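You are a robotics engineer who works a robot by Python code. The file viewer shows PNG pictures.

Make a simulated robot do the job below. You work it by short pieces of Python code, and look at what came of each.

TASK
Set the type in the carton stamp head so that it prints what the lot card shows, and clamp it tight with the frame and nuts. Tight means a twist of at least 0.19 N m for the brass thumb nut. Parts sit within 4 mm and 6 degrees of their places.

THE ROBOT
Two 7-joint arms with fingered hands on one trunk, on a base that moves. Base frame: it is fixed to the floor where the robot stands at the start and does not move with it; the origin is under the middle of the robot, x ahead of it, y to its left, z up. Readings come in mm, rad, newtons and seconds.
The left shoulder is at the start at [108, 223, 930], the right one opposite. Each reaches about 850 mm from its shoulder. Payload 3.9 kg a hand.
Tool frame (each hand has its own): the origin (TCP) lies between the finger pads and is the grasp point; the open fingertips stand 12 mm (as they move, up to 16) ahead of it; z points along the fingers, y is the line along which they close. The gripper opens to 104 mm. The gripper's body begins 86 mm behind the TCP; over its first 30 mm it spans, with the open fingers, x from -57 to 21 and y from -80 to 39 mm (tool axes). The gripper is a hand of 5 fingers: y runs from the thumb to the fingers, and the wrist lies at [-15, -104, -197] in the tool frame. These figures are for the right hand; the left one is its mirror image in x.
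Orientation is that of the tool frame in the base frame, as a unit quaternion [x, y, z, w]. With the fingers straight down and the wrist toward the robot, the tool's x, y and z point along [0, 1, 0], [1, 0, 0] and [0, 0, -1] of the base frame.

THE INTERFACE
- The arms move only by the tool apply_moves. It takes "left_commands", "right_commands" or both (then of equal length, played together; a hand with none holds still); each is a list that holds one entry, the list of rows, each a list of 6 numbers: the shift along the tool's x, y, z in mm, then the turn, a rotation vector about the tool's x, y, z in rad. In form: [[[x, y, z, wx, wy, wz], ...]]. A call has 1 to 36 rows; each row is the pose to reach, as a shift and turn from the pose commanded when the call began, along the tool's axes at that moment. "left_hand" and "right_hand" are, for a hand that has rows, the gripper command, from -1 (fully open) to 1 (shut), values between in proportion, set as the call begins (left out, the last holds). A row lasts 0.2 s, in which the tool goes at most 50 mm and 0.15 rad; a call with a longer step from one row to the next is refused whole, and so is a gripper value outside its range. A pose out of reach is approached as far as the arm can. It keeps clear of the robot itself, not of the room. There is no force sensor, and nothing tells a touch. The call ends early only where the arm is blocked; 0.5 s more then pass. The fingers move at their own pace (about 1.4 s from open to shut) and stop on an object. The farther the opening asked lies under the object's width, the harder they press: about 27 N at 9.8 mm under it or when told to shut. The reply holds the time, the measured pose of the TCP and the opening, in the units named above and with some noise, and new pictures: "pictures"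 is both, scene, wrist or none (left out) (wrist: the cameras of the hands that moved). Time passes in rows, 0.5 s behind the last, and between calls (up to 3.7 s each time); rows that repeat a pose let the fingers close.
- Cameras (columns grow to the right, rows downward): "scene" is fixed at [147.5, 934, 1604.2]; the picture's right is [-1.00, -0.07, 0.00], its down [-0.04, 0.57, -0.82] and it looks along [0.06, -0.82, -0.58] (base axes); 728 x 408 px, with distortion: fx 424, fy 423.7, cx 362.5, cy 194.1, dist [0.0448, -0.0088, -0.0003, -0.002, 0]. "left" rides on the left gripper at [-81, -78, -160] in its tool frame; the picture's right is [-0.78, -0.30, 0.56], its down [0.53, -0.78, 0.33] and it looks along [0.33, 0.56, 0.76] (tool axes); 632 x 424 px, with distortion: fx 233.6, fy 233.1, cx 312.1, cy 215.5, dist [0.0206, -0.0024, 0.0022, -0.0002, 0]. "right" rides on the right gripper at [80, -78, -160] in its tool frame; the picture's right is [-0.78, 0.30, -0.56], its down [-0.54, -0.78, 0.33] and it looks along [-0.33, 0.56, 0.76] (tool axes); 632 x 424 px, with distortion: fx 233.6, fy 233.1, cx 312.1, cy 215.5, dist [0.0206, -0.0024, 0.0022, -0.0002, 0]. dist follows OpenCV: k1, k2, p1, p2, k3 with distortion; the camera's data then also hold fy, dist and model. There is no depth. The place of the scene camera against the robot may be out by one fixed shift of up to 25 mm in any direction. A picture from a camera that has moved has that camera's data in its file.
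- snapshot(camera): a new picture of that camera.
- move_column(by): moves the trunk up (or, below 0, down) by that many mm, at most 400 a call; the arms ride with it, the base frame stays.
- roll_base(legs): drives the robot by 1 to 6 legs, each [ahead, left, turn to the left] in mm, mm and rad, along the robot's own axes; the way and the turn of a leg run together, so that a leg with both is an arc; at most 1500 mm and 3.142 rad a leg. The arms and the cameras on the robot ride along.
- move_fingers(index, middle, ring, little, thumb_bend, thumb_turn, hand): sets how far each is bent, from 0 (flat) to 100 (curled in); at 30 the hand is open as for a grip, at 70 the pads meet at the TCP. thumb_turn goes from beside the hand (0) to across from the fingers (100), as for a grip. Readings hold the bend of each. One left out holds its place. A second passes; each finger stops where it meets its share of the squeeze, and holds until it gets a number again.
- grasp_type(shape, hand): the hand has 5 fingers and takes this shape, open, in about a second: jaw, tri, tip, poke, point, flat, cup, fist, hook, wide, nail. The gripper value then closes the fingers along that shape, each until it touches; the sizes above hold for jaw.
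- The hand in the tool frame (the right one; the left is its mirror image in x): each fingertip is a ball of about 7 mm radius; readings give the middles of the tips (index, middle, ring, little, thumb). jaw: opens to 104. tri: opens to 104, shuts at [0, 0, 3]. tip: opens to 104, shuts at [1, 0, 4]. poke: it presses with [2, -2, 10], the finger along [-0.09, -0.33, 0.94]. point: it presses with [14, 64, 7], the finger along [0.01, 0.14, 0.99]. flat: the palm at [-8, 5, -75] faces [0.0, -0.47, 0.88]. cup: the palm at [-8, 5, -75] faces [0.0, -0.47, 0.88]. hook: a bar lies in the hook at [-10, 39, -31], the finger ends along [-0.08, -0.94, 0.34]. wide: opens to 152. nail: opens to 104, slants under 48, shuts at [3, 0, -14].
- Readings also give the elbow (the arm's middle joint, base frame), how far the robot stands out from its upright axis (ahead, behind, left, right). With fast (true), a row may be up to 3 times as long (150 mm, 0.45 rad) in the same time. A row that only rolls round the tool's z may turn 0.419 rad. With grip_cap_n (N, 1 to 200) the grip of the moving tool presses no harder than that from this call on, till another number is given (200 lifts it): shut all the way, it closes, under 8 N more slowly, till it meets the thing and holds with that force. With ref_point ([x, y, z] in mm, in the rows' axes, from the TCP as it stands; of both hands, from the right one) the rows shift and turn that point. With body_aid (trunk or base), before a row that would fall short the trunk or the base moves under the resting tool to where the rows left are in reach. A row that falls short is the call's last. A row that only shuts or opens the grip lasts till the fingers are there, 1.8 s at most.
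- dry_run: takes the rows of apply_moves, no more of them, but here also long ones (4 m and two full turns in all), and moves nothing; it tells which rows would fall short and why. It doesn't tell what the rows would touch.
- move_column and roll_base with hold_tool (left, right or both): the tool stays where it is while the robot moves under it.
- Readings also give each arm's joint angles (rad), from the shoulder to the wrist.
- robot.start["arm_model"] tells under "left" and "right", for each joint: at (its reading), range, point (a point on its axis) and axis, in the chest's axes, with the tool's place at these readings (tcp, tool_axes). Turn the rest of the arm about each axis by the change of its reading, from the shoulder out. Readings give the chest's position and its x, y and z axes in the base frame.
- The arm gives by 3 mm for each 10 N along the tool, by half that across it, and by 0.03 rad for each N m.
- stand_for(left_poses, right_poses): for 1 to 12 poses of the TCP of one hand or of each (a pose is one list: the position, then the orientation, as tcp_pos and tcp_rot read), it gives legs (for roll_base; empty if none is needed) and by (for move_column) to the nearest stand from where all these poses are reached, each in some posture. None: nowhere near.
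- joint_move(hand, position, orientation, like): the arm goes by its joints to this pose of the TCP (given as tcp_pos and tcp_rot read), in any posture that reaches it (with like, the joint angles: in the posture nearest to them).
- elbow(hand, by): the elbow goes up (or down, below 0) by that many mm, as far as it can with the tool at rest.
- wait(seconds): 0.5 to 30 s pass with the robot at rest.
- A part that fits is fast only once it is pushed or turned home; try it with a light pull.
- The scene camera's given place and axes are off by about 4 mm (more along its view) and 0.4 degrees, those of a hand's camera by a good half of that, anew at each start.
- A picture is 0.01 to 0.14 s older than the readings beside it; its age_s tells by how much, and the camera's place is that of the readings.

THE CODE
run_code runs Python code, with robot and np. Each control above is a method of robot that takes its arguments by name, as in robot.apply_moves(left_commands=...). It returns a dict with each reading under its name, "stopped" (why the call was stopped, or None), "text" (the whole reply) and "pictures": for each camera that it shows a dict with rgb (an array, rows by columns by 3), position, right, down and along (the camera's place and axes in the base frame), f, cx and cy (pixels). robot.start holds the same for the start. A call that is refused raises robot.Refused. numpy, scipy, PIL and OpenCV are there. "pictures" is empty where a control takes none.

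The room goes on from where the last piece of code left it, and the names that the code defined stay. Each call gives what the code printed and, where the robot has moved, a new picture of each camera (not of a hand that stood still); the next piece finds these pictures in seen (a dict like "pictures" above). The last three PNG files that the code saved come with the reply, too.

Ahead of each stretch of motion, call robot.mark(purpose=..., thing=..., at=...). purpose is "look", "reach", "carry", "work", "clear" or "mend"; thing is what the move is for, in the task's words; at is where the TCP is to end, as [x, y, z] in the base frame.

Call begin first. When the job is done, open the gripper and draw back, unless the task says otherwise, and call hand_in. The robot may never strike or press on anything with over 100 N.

Request:
begin()

```text
The code runs in /workdir/runs/start0.
time_s: 0.0
left_tcp_pos: [493.3, 242.5, 1182.8]
left_tcp_rot: [0.708, 0.707, -0.001, -0.001]
left_finger_gap: 103.6
left_shape: jaw
left_bend: [30.0, 30.0, 30.0, 30.0, 30.0, 97.0]
left_fingertips: [[-6.5, 57.4, 2.6], [10.3, 58.9, 3.7], [28.0, 59.7, 0.4], [43.2, 57.3, -19.8], [0.1, -59.3, 1.6]]
left_joint angles: [2.782, 0.653, -1.286, 1.269, 1.618, -2.012, 0.649]
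left_elbow: [281.8, 409.3, 1139.8]
right_tcp_pos: [480.5, -163.6, 1129.0]
right_tcp_rot: [0.707, 0.707, -0.001, 0.0]
right_finger_gap: 103.7
right_shape: jaw
right_bend: [30.0, 30.0, 30.0, 30.0, 30.0, 97.0]
right_fingertips: [[6.3, 58.1, 2.6], [-11.0, 58.3, 3.8], [-27.4, 59.1, -0.4], [-42.4, 56.9, -18.6], [0.2, -58.2, 2.5]]
right_joint angles: [2.641, 0.599, -1.169, 1.543, 1.621, -2.012, 0.969]
right_elbow: [312.2, -392.3, 1119.3]
trunk travel left (down, up): [-75.0, 316.0]
robot x, y, heading: [-0.0, 1.9, 0.0]
stands out: [569.0, 452.0, 481.0, 470.0]
chest position: [71.3, 0.7, 942.3]
chest axes: [[0.9375, -0.0001, -0.3479], [0.0, 1.0, -0.0003], [0.3479, 0.0002, 0.9375]]
at 0 s; pictures: scene, right, left
```

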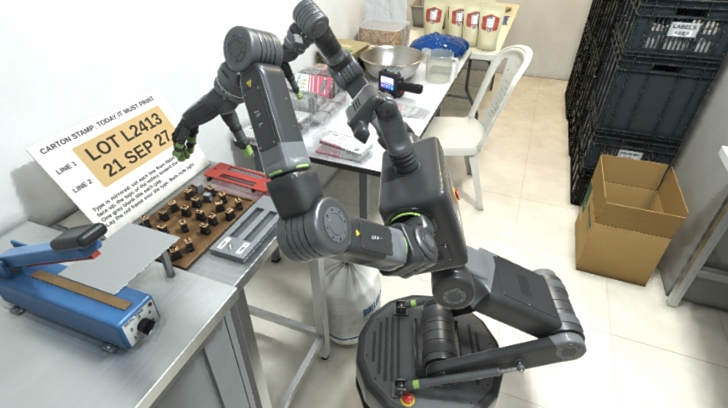

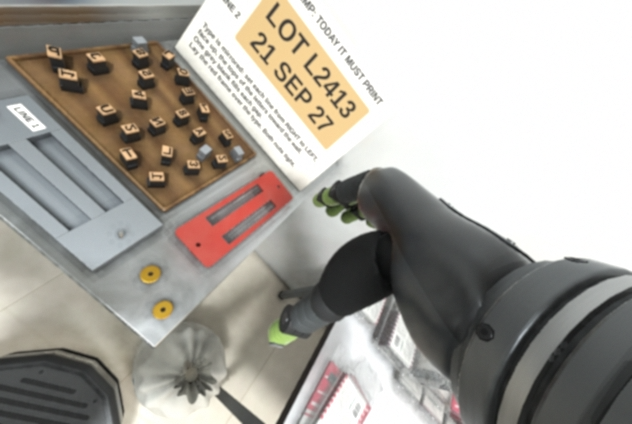

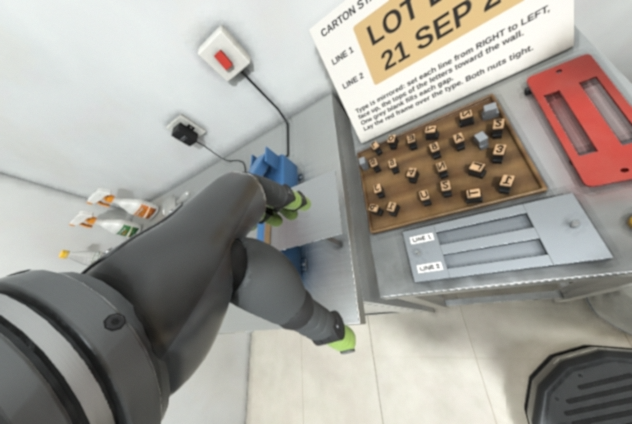

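```python
import cv2, numpy as np, json
from PIL import Image
print(robot.start.keys())
for k,v in robot.start['pictures'].items():
    print(k,{a:b for a,b in v.items() if a!='rgb'})
print(robot.start['arm_model'])
def up(rgb,box,s,name):
    x0,y0,x1,y1=box
    im=cv2.resize(np.ascontiguousarray(rgb[y0:y1,x0:x1]),None,fx=s,fy=s,interpolation=cv2.INTER_CUBIC)
    Image.fromarray(im).save(name)
P=robot.start['pictures']
up(P['scene']['rgb'],(20,80,300,300),5,'a.png')
up(P['right']['rgb'],(0,0,390,350),4,'b.png')
up(P['left']['rgb'],(300,0,632,300),4,'c.png')
```

```text
dict_keys(['stopped', 'text', 'time_s', 'left_tcp_pos', 'left_tcp_rot', 'left_finger_gap', 'left_shape', 'left_bend', 'left_fingertips', 'left_joint angles', 'left_elbow', 'right_tcp_pos', 'right_tcp_rot', 'right_finger_gap', 'right_shape', 'right_bend', 'right_fingertips', 'right_joint angles', 'right_elbow', 'trunk travel left (down, up)', 'robot x, y, heading', 'stands out', 'chest position', 'chest axes', 'pictures', 'arm_model'])
scene {'position': array([ 147.5,  934. , 1604.2]), 'right': array([-0.9976, -0.0698,  0.    ]), 'down': array([-0.0402,  0.5746, -0.8174]), 'along': array([ 0.057 , -0.8154, -0.576 ]), 'f': 424.0, 'cx': 362.5, 'cy': 194.1, 'fy': 423.7, 'dist': array([ 0.0448, -0.0088, -0.0003, -0.002 ,  0.    ]), 'model': 'radial', 'age_s': 0.055}
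right {'position': array([ 401.5,  -82.9, 1288. ]), 'right': array([ 0.2956, -0.7768,  0.5561]), 'down': array([-0.778 , -0.5336, -0.3317]), 'along': array([ 0.5544, -0.3345, -0.7621]), 'f': 233.6, 'cx': 312.1, 'cy': 215.5, 'fy': 233.1, 'dist': array([ 0.0206, -0.0024,  0.0022, -0.0002,  0.    ]), 'model': 'radial', 'age_s': 0.038}
left {'position': array([ 414.8,  163. , 1342.2]), 'right': array([-0.2995, -0.7749, -0.5565]), 'down': array([-0.7769,  0.5366, -0.3291]), 'along': array([ 0.5538,  0.3338, -0.7629]), 'f': 233.6, 'cx': 312.1, 'cy': 215.5, 'fy': 233.1, 'dist': array([ 0.0206, -0.0024,  0.0022, -0.0002,  0.    ]), 'model': 'radial', 'age_s': 0.022}
{'left': {'at': [2.78223, 0.6524, -1.28683, 1.26885, 1.61705, -2.01271, 0.64979], 'range': [[-1.15192, 2.96706], [-0.40143, 2.56563], [-2.56563, 2.56563], [0.03491, 2.51327], [-2.86234, 2.86234], [-2.00713, 2.00713], [-3.00197, 3.00197]], 'point': [[37.3, 153.3, 0.0], [37.3, 222.8, 0.0], [64.5, 282.4, 73.2], [126.9, 406.4, 256.9], [135.1, 369.5, 348.2], [140.4, 256.8, 520.1], [186.8, 256.8, 490.5]], 'axis': [[0.0001, -1.0, -0.0002], [-0.9371, -0.0002, 0.349], [-0.2773, -0.6069, -0.7449], [0.959, -0.2225, -0.1757], [-0.026, 0.548, -0.8361], [-0.3264, -0.7952, -0.511], [-0.843, 0.0002, 0.538]], 'slides': [False, False, False, False, False, False, False], 'tcp': [307.2, 241.8, 371.8], 'tool_axes': [[0.0011, 1.0, 0.0012], [0.937, -0.0014, 0.3494], [0.3494, 0.0008, -0.937]]}, 'right': {'at': [2.64068, 0.59847, -1.16955, 1.54287, 1.62176, -2.01254, 0.96883], 'range': [[-1.15192, 2.96706], [-0.40143, 2.56563], [-2.56563, 2.56563], [0.03491, 2.51327], [-2.86234, 2.86234], [-2.00713, 2.00713], [-3.00197, 3.00197]], 'point': [[37.3, -153.8, -0.1], [37.3, -223.3, -0.1], [76.1, -278.7, 71.2], [164.7, -392.7, 250.5], [164.5, -332.4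, 328.7], [147.1, -179.3, 464.9], [193.5, -179.3, 435.3]], 'axis': [[0.0001, -1.0, -0.0002], [0.8785, 0.0002, -0.4777], [0.3947, -0.5635, 0.7257], [-0.9138, -0.3229, 0.2464], [-0.0844, 0.7444, 0.6624], [0.4432, -0.5673, 0.694], [0.8428, 0.0, -0.5382]], 'slides': [False, False, False, False, False, False, False], 'tcp': [313.9, -164.2, 316.6], 'tool_axes': [[0.0006, 1.0, 0.0011], [0.937, -0.001, 0.3492], [0.3492, 0.0008, -0.937]]}}
at 0 s; pictures: a.png, b.png, c.png
```

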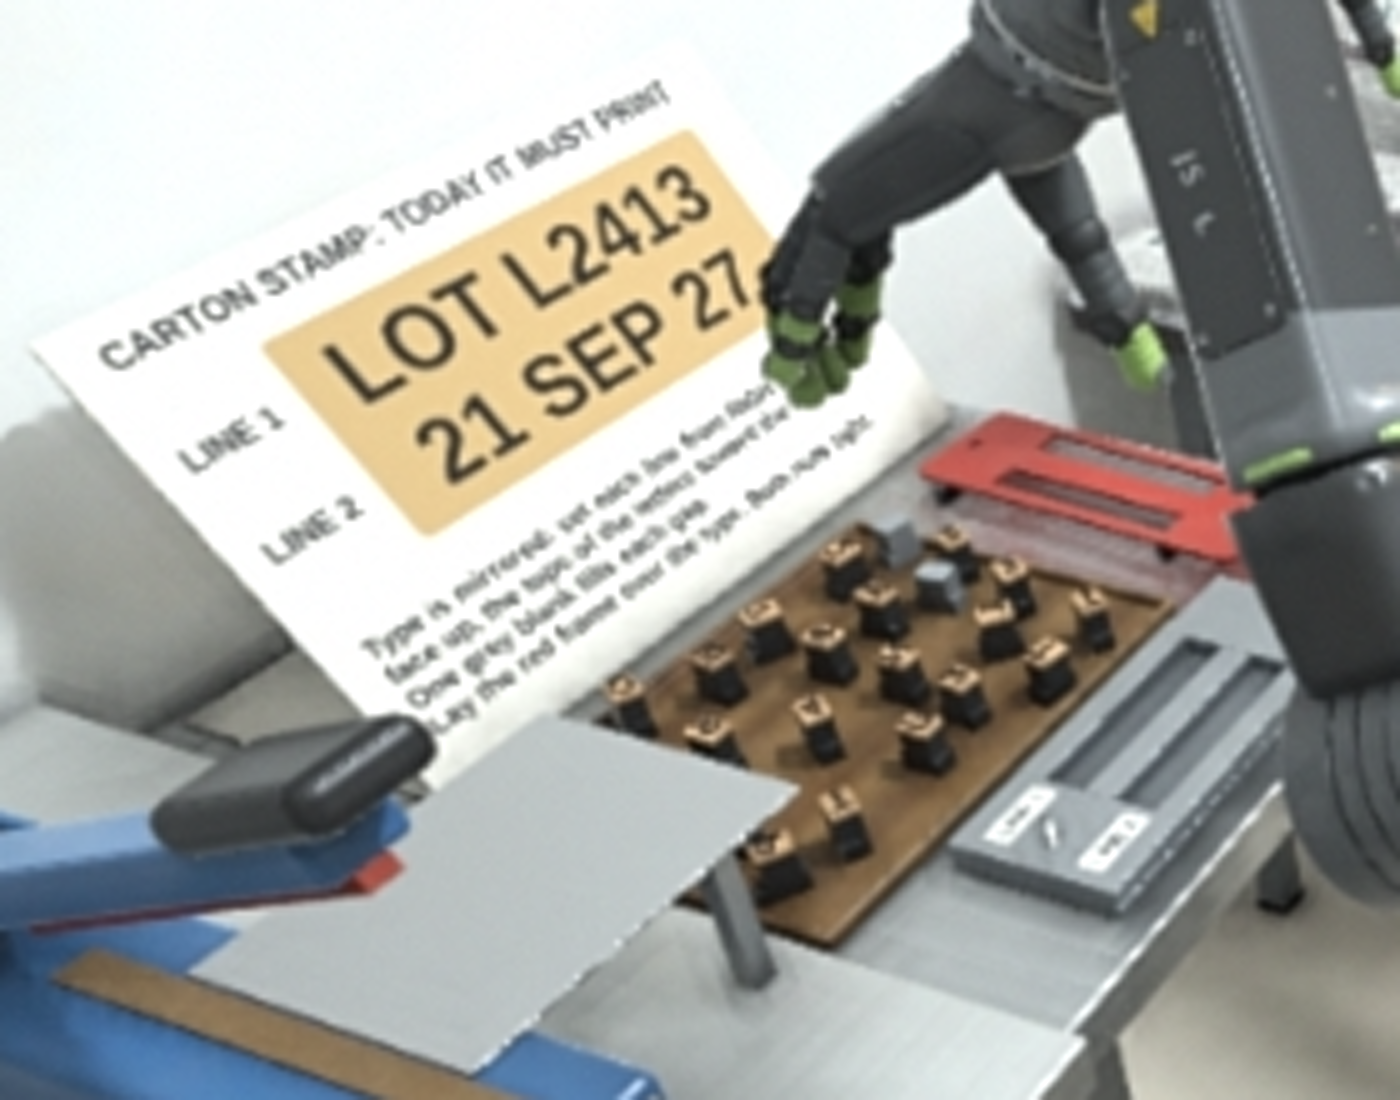

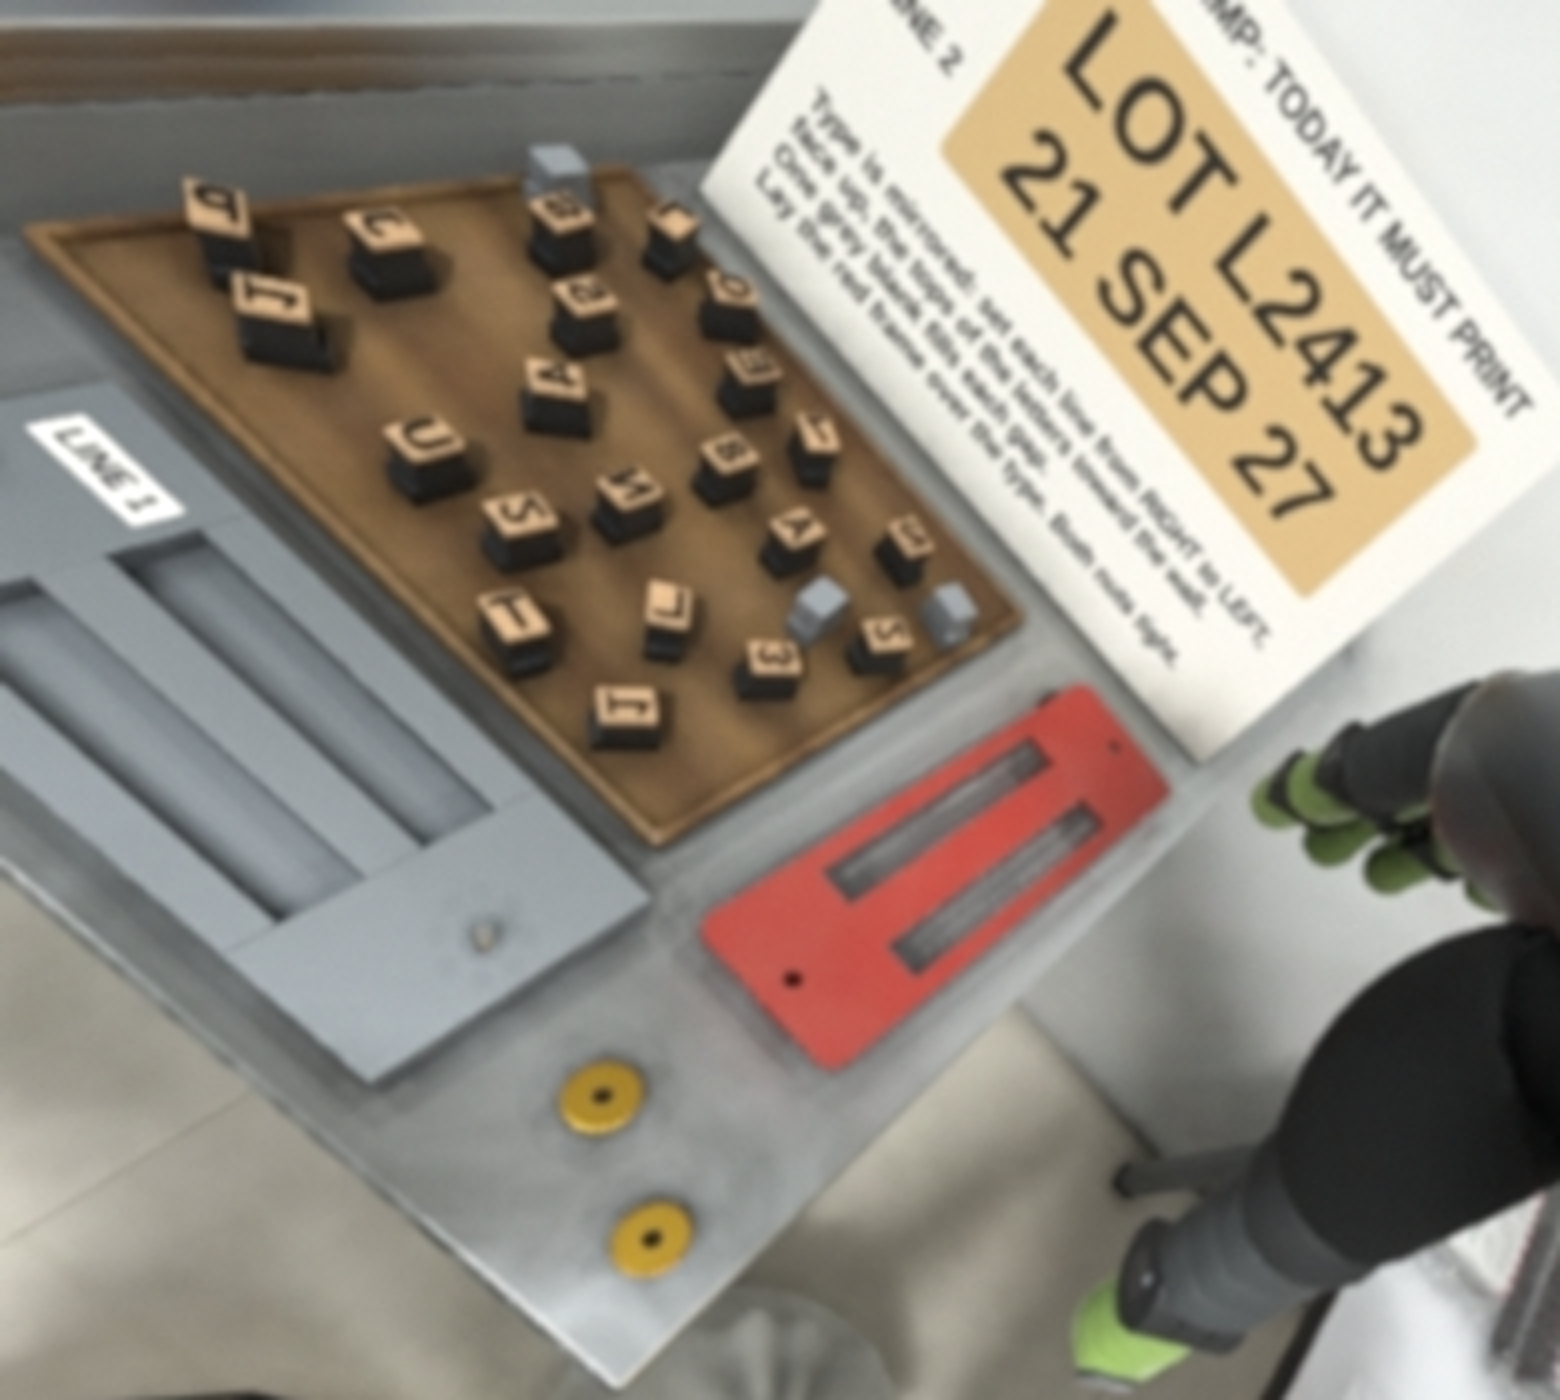

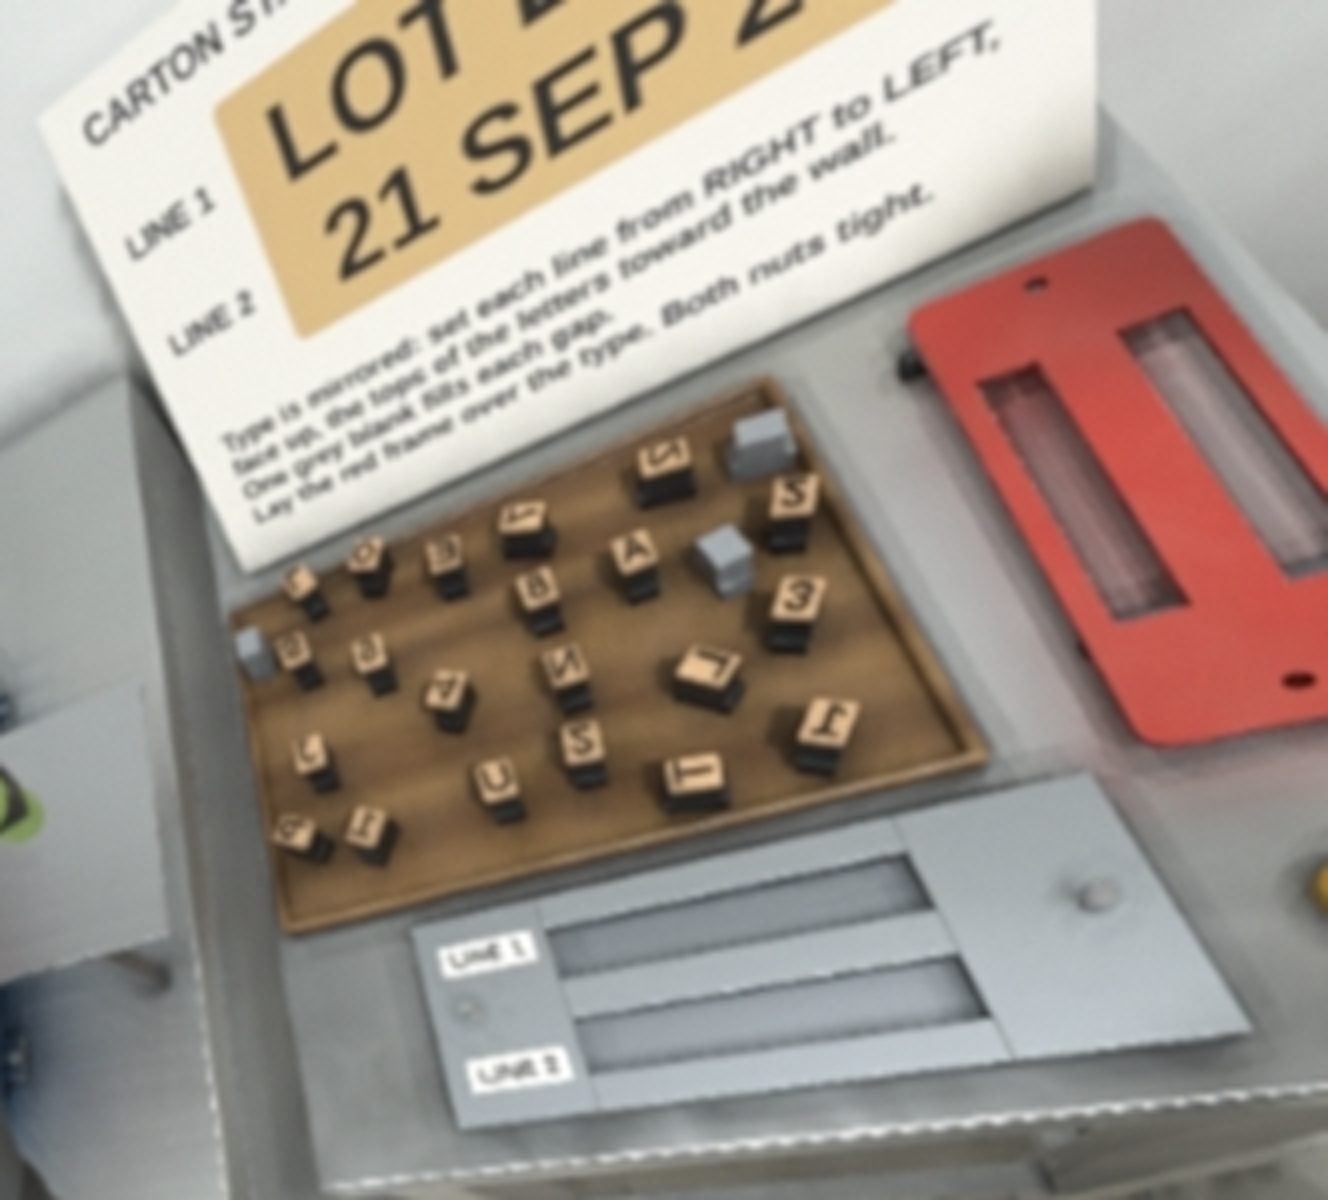

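```python
from scipy.spatial.transform import Rotation as Rot
from scipy.optimize import least_squares
def camK(c): return np.array([[c['f'],0,c['cx']],[0,c['fy'],c['cy']],[0,0,1.]])
def camR(c):
    R=np.array([c['right'],c['down'],c['along']],float)
    U,S,Vt=np.linalg.svd(R); return U@Vt
def proj(c,X):
    X=np.asarray(X,float); sh=X.shape
    Y=(X.reshape(-1,3)-c['position'])@camR(c).T
    x=Y[:,0]/Y[:,2]; y=Y[:,1]/Y[:,2]
    k1,k2,p1,p2,k3=c['dist']; r2=x*x+y*y
    d=1+k1*r2+k2*r2**2+k3*r2**3
    xd=x*d+2*p1*x*y+p2*(r2+2*x*x); yd=y*d+p1*(r2+2*y*y)+2*p2*x*y
    return np.stack([c['f']*xd+c['cx'],c['fy']*yd+c['cy']],-1).reshape(sh[:-1]+(2,))
def ray(c,uv):
    p=cv2.undistortPointsIter(np.array(uv,float).reshape(-1,1,2),camK(c),np.array(c['dist'],float),None,None,(3,50,1e-9)).reshape(-1,2)
    d=np.c_[p,np.ones(len(p))]@camR(c)
    d/=np.linalg.norm(d,axis=1,keepdims=True)
    return d[0] if np.ndim(uv)==1 else d
def onz(c,uv,z):
    d=ray(c,uv); t=(z-c['position'][2])/d[...,2]
    return c['position']+d*np.asarray(t)[...,None]
def tri(obs):
    A=np.zeros((3,3)); b=np.zeros(3)
    for c,uv in obs:
        d=ray(c,uv); M=np.eye(3)-np.outer(d,d); A+=M; b+=M@c['position']
    X=np.linalg.solve(A,b)
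    return X,[np.round(proj(c,X)-uv,1) for c,uv in obs]
def ortho(c,z,xr,yr,s,rgb=None):
    # picture: up = +x, right = -y
    xs=xr[1]-(np.arange(int((xr[1]-xr[0])*s))+.5)/s; ys=yr[1]-(np.arange(int((yr[1]-yr[0])*s))+.5)/s
    Y,X=np.meshgrid(ys,xs)
    uv=proj(c,np.stack([X,Y,np.full_like(X,z)],-1)).astype(np.float32)
    return cv2.remap(np.ascontiguousarray(c['rgb'] if rgb is None else rgb),uv[...,0],uv[...,1],cv2.INTER_CUBIC)
def avgsnap(cam,n=6):
    cs=[robot.snapshot(camera=cam)['pictures'][cam] for _ in range(n)]
    c=dict(cs[-1]); c['rgb']=np.clip(np.mean([q['rgb'].astype(float) for q in cs],0),0,255).astype(np.uint8)
    for k in ['position','right','down','along']: c[k]=np.mean([q[k] for q in cs],0)
    c['all']=cs
    return c
S0=avgsnap('scene'); R0=avgsnap('right'); L0=avgsnap('left')
for c in (R0,L0): print([q['position'] for q in c['all']], [q['along'] for q in c['all']])
b=lambda x,y:np.array([x/4-.375,y/4-.375]); cc=lambda x,y:np.array([300+x/4-.375,y/4-.375]); a=lambda x,y:np.array([20+x/5-.4,80+y/5-.4])
pts={'head far right':[(R0,b(652,893)),(L0,cc(1088,771))],
'head near right':[(R0,b(370,1080)),(L0,cc(1252,1031))],
'l1 far right':[(R0,b(497,808)),(L0,cc(908,853))],
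'l1 near right':[(R0,b(428,847)),(L0,cc(938,910))],
'l2 far right':[(R0,b(364,880)),(L0,cc(958,955))],
'l2 near right':[(R0,b(283,920)),(L0,cc(992,1017))],
'l1 far left':[(R0,b(203,531)),(L0,cc(545,930))],
'l1 near left':[(R0,b(104,555)),(L0,cc(563,979))],
'l2 far left':[(R0,b(30,577)),(L0,cc(575,1020))],
'tray near right':[(R0,b(657,842)),(L0,cc(987,760))],
'tray far right':[(R0,b(1025,617)),(L0,cc(772,376))],
'tray near left':[(R0,b(22,228)),(L0,cc(283,932))],
'frame hole near':[(R0,b(793,979)),(L0,cc(1298,680))],
'frame hole far':[(R0,b(1115,746)),(L0,cc(1036,285))],
'T':[(R0,b(515,615)),(L0,cc(695,770))],
'1':[(R0,b(627,705)),(L0,cc(828,718))],
'U':[(R0,b(425,438)),(L0,cc(495,778))],
'stud':[(R0,b(483,940)),(L0,cc(1097,895))],
}
for k,v in pts.items():
    X,e=tri(v); print(k,X.round(1),e)
```

```text
[array([ 401.5,  -82.9, 1288. ]), array([ 401.5,  -82.9, 1288. ]), array([ 401.5,  -82.9, 1288. ]), array([ 401.5,  -82.9, 1288. ]), array([ 401.5,  -82.9, 1288. ]), array([ 401.5,  -82.9, 1288. ])] [array([ 0.5544, -0.3345, -0.7621]), array([ 0.5544, -0.3345, -0.7621]), array([ 0.5544, -0.3345, -0.7621]), array([ 0.5544, -0.3345, -0.7621]), array([ 0.5544, -0.3345, -0.7621]), array([ 0.5544, -0.3345, -0.7621])]
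[array([ 414.8,  163. , 1342.2]), array([ 414.8,  163. , 1342.2]), array([ 414.8,  163. , 1342.2]), array([ 414.8,  163. , 1342.2]), array([ 414.8,  163. , 1342.2]), array([ 414.8,  163. , 1342.2])] [array([ 0.5538,  0.3338, -0.7629]), array([ 0.5538,  0.3338, -0.7629]), array([ 0.5538,  0.3338, -0.7629]), array([ 0.5538,  0.3338, -0.7629]), array([ 0.5538,  0.3338, -0.7629]), array([ 0.5538,  0.3338, -0.7629])]
head far right [522.3 -31.5 882.8] [array([-1.3,  1.3]), array([-1.2, -1.6])]
head near right [430.9  -3.3 880.2] [array([-1.7,  1.6]), array([-1.6, -1.7])]
l1 far right [524.4  25.7 881.3] [array([-1.6,  1.4]), array([-1. , -1.5])]
l1 near right [501.8  32.3 880. ] [array([-1.8,  1.5]), array([-1.2, -1.6])]
l2 far right [484.4  38.4 879.5] [array([-1.3,  1.1]), array([-0.9, -1.1])]
l2 near right [462.4  45.3 881.1] [array([-2. ,  1.6]), array([-1.3, -1.7])]
l1 far left [563.6 146.9 878.6] [array([-1.5,  1. ]), array([-0.6, -1.1])]
l1 near left [539.2 153.1 882.9] [array([-1.4,  0.9]), array([-0.5, -1. ])]
l2 far left [522.3 158.8 881.6] [array([-1.9,  1.1]), array([-0.7, -1.2])]
tray near right [545.3 -19.4 869.6] [array([-1.3,  1.2]), array([-1. , -1.5])]
tray far right [754.3 -86.  871.2] [array([-0.7,  0.6]), array([-0.3, -1. ])]
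tray near left [631.9 254.6 870.5] [array([-1.2,  0.7]), array([-0.3, -0.7])]
frame hole near [519.6 -91.1 879.2] [array([-0.9,  1. ]), array([-1. , -1.2])]
frame hole far [ 709.3 -161.2  880.3] [array([-0.8,  0.7]), array([-0.4, -1.3])]
T [587.5  62.2 896.9] [array([-0.8,  0.7]), array([-0.4, -0.8])]
1 [579.   15.2 897.1] [array([-0.6,  0.5]), array([-0.4, -0.6])]
U [632.8 125.5 895. ] [array([-0.6,  0.5]), array([-0.3, -0.6])]
stud [482.   -1.4 888.1] [array([-0.7,  0.7]), array([-0.6, -0.8])]
at 0 s; pictures: none, as the robot has not moved
```

```python
def orthoR(c,z,ctr,ang,w,h,s,rgb=None):
    # up in picture = direction ang ; right = ang-90deg
    u=np.array([np.cos(ang),np.sin(ang)]); r=np.array([np.sin(ang),-np.cos(ang)])
    A,B=np.meshgrid((np.arange(int(w*s))+.5)/s-w/2,h/2-(np.arange(int(h*s))+.5)/s)
    X=ctr[0]+A*r[0]+B*u[0]; Y=ctr[1]+A*r[1]+B*u[1]
    uv=proj(c,np.stack([X,Y,np.full_like(X,z)],-1)).astype(np.float32)
    return cv2.remap(np.ascontiguousarray(c['rgb'] if rgb is None else rgb),uv[...,0],uv[...,1],cv2.INTER_CUBIC)
ang=np.radians(-18)
Image.fromarray(orthoR(R0,896,(690,85),ang,340,260,4)).save('a.png')
Image.fromarray(orthoR(L0,896,(690,85),ang,340,260,4)).save('b.png')
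Image.fromarray(orthoR(S0,896,(690,85),ang,340,260,4)).save('c.png')
```

```text
at 0 s; pictures: a.png, b.png, c.png
```

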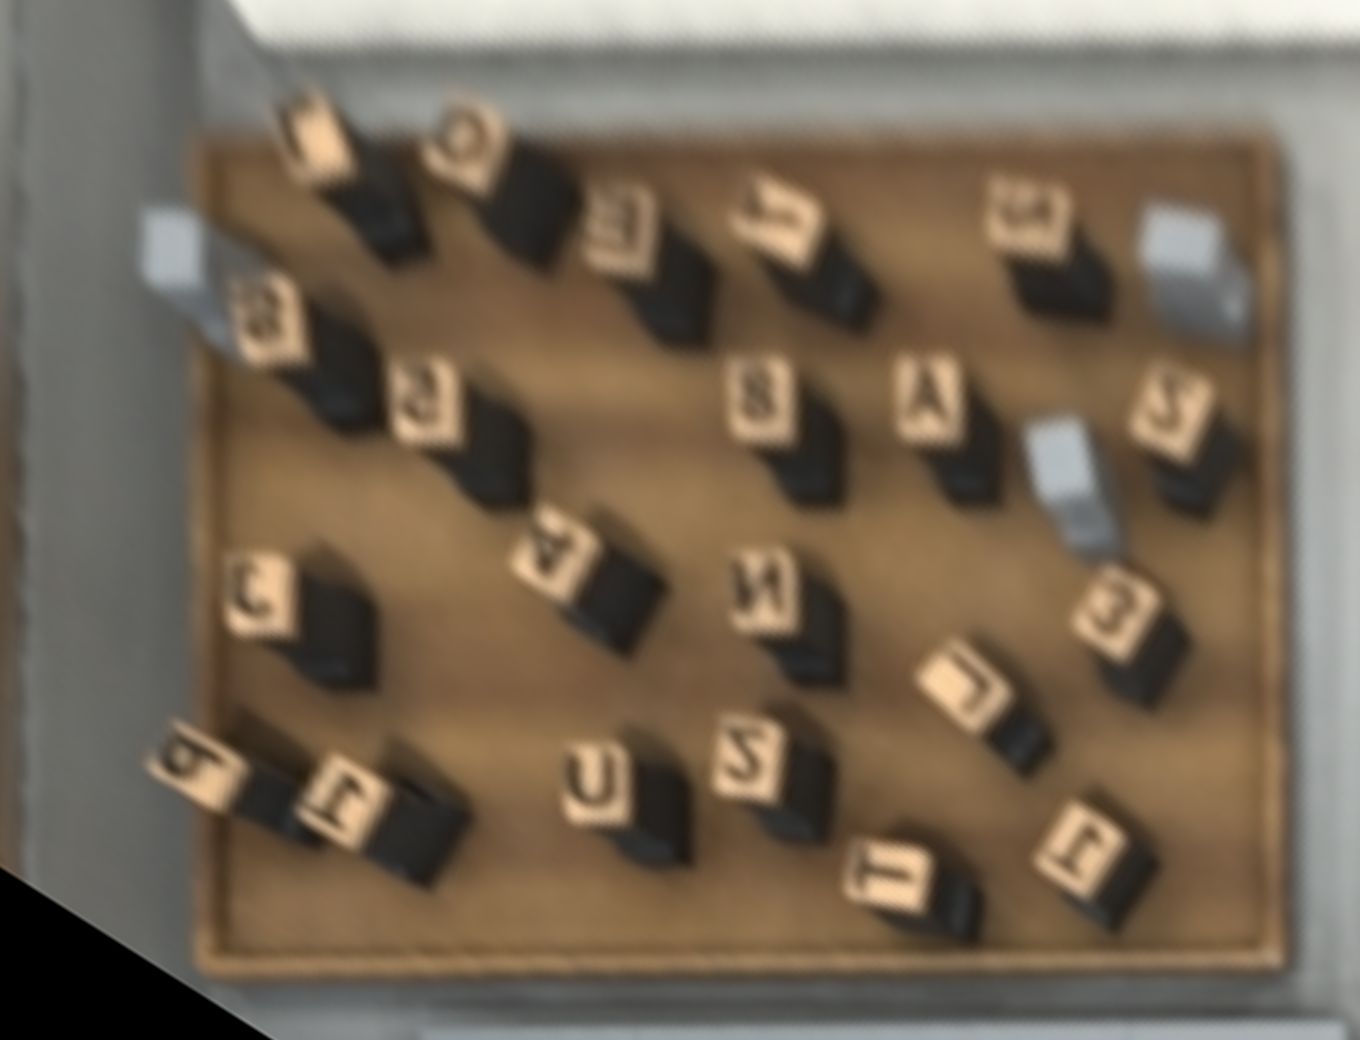

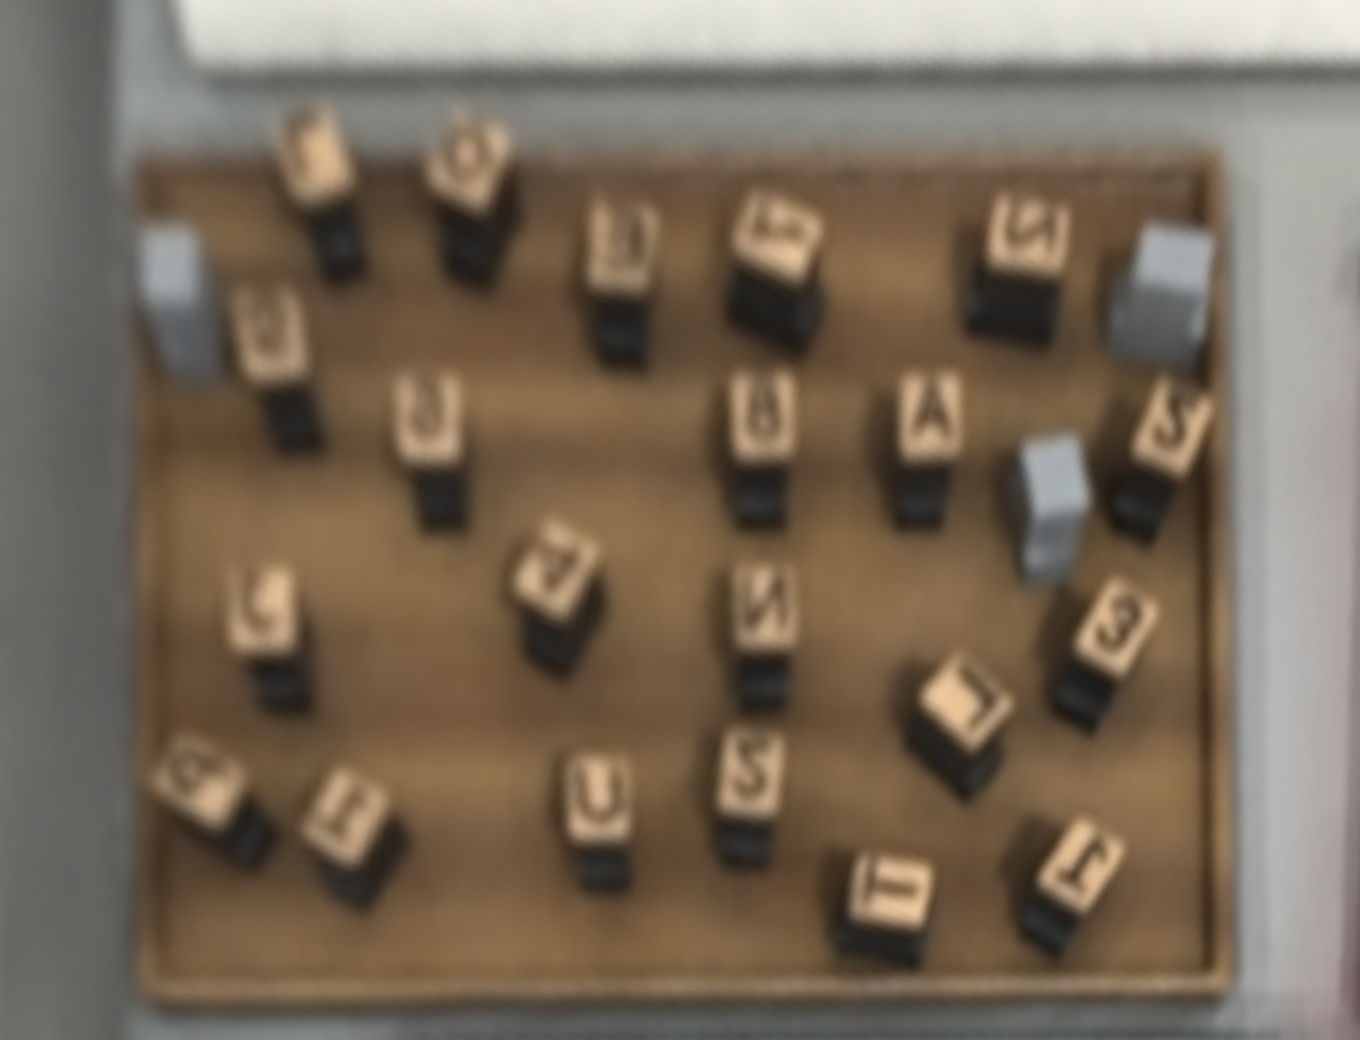

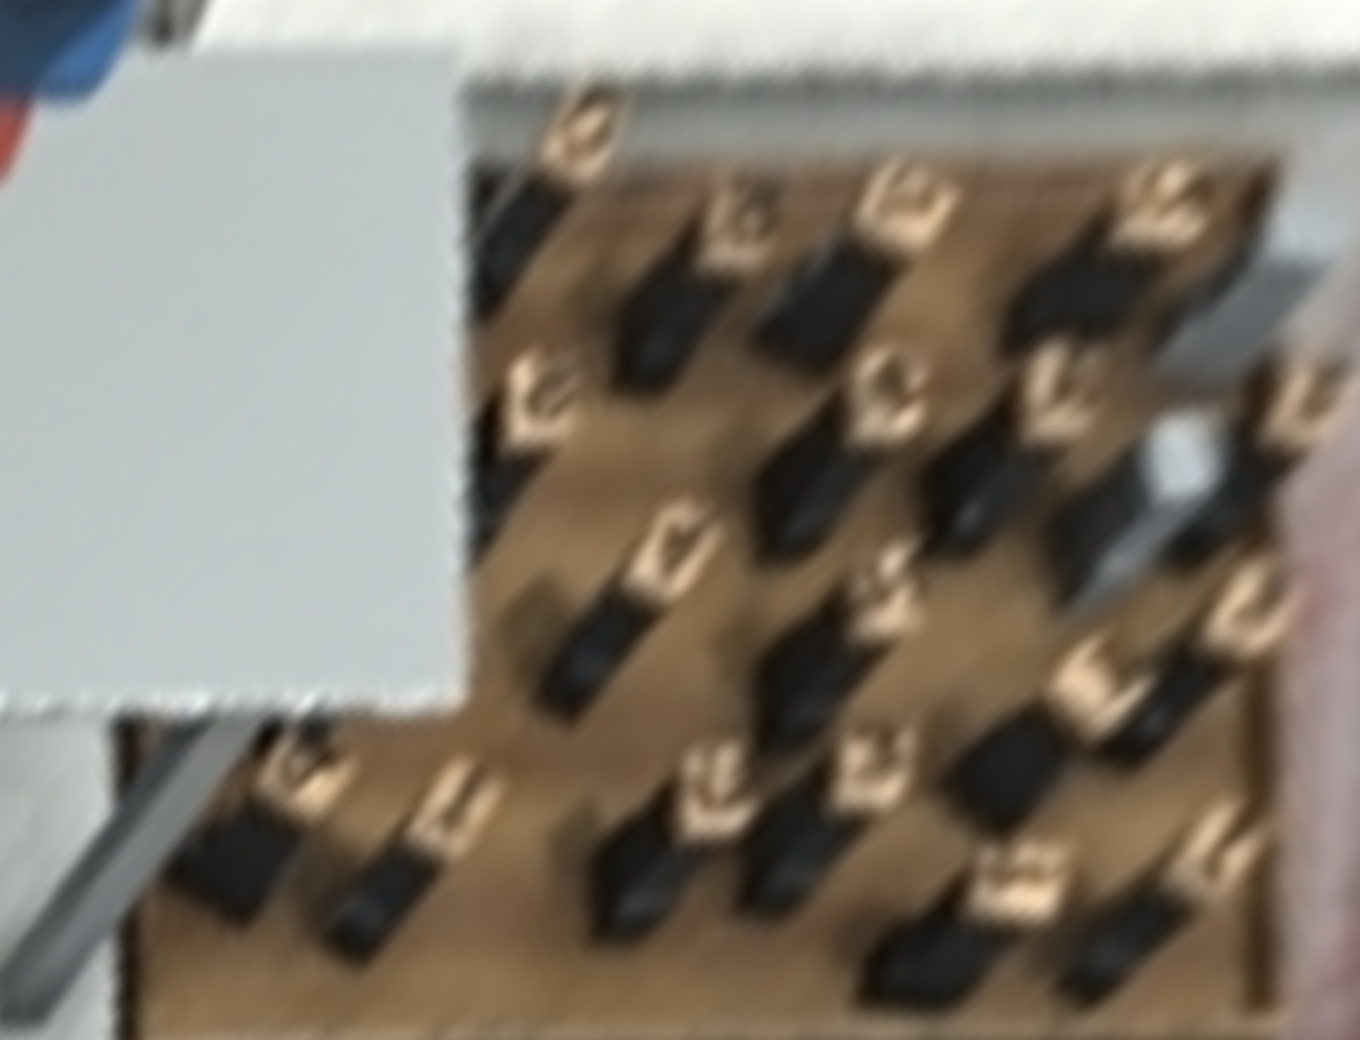

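```python
def gam(im,g=0.55): return (255*(im/255.)**g).astype(np.uint8)
up(gam(R0['rgb']),(35,35,195,200),8,'a.png')
Image.fromarray(orthoR(R0,880,(560,-10),ang,480,380,3)).save('b.png')
Image.fromarray(orthoR(L0,880,(560,-10),ang,480,380,3)).save('c.png')
```

```text
at 0 s; pictures: a.png, b.png, c.png
```

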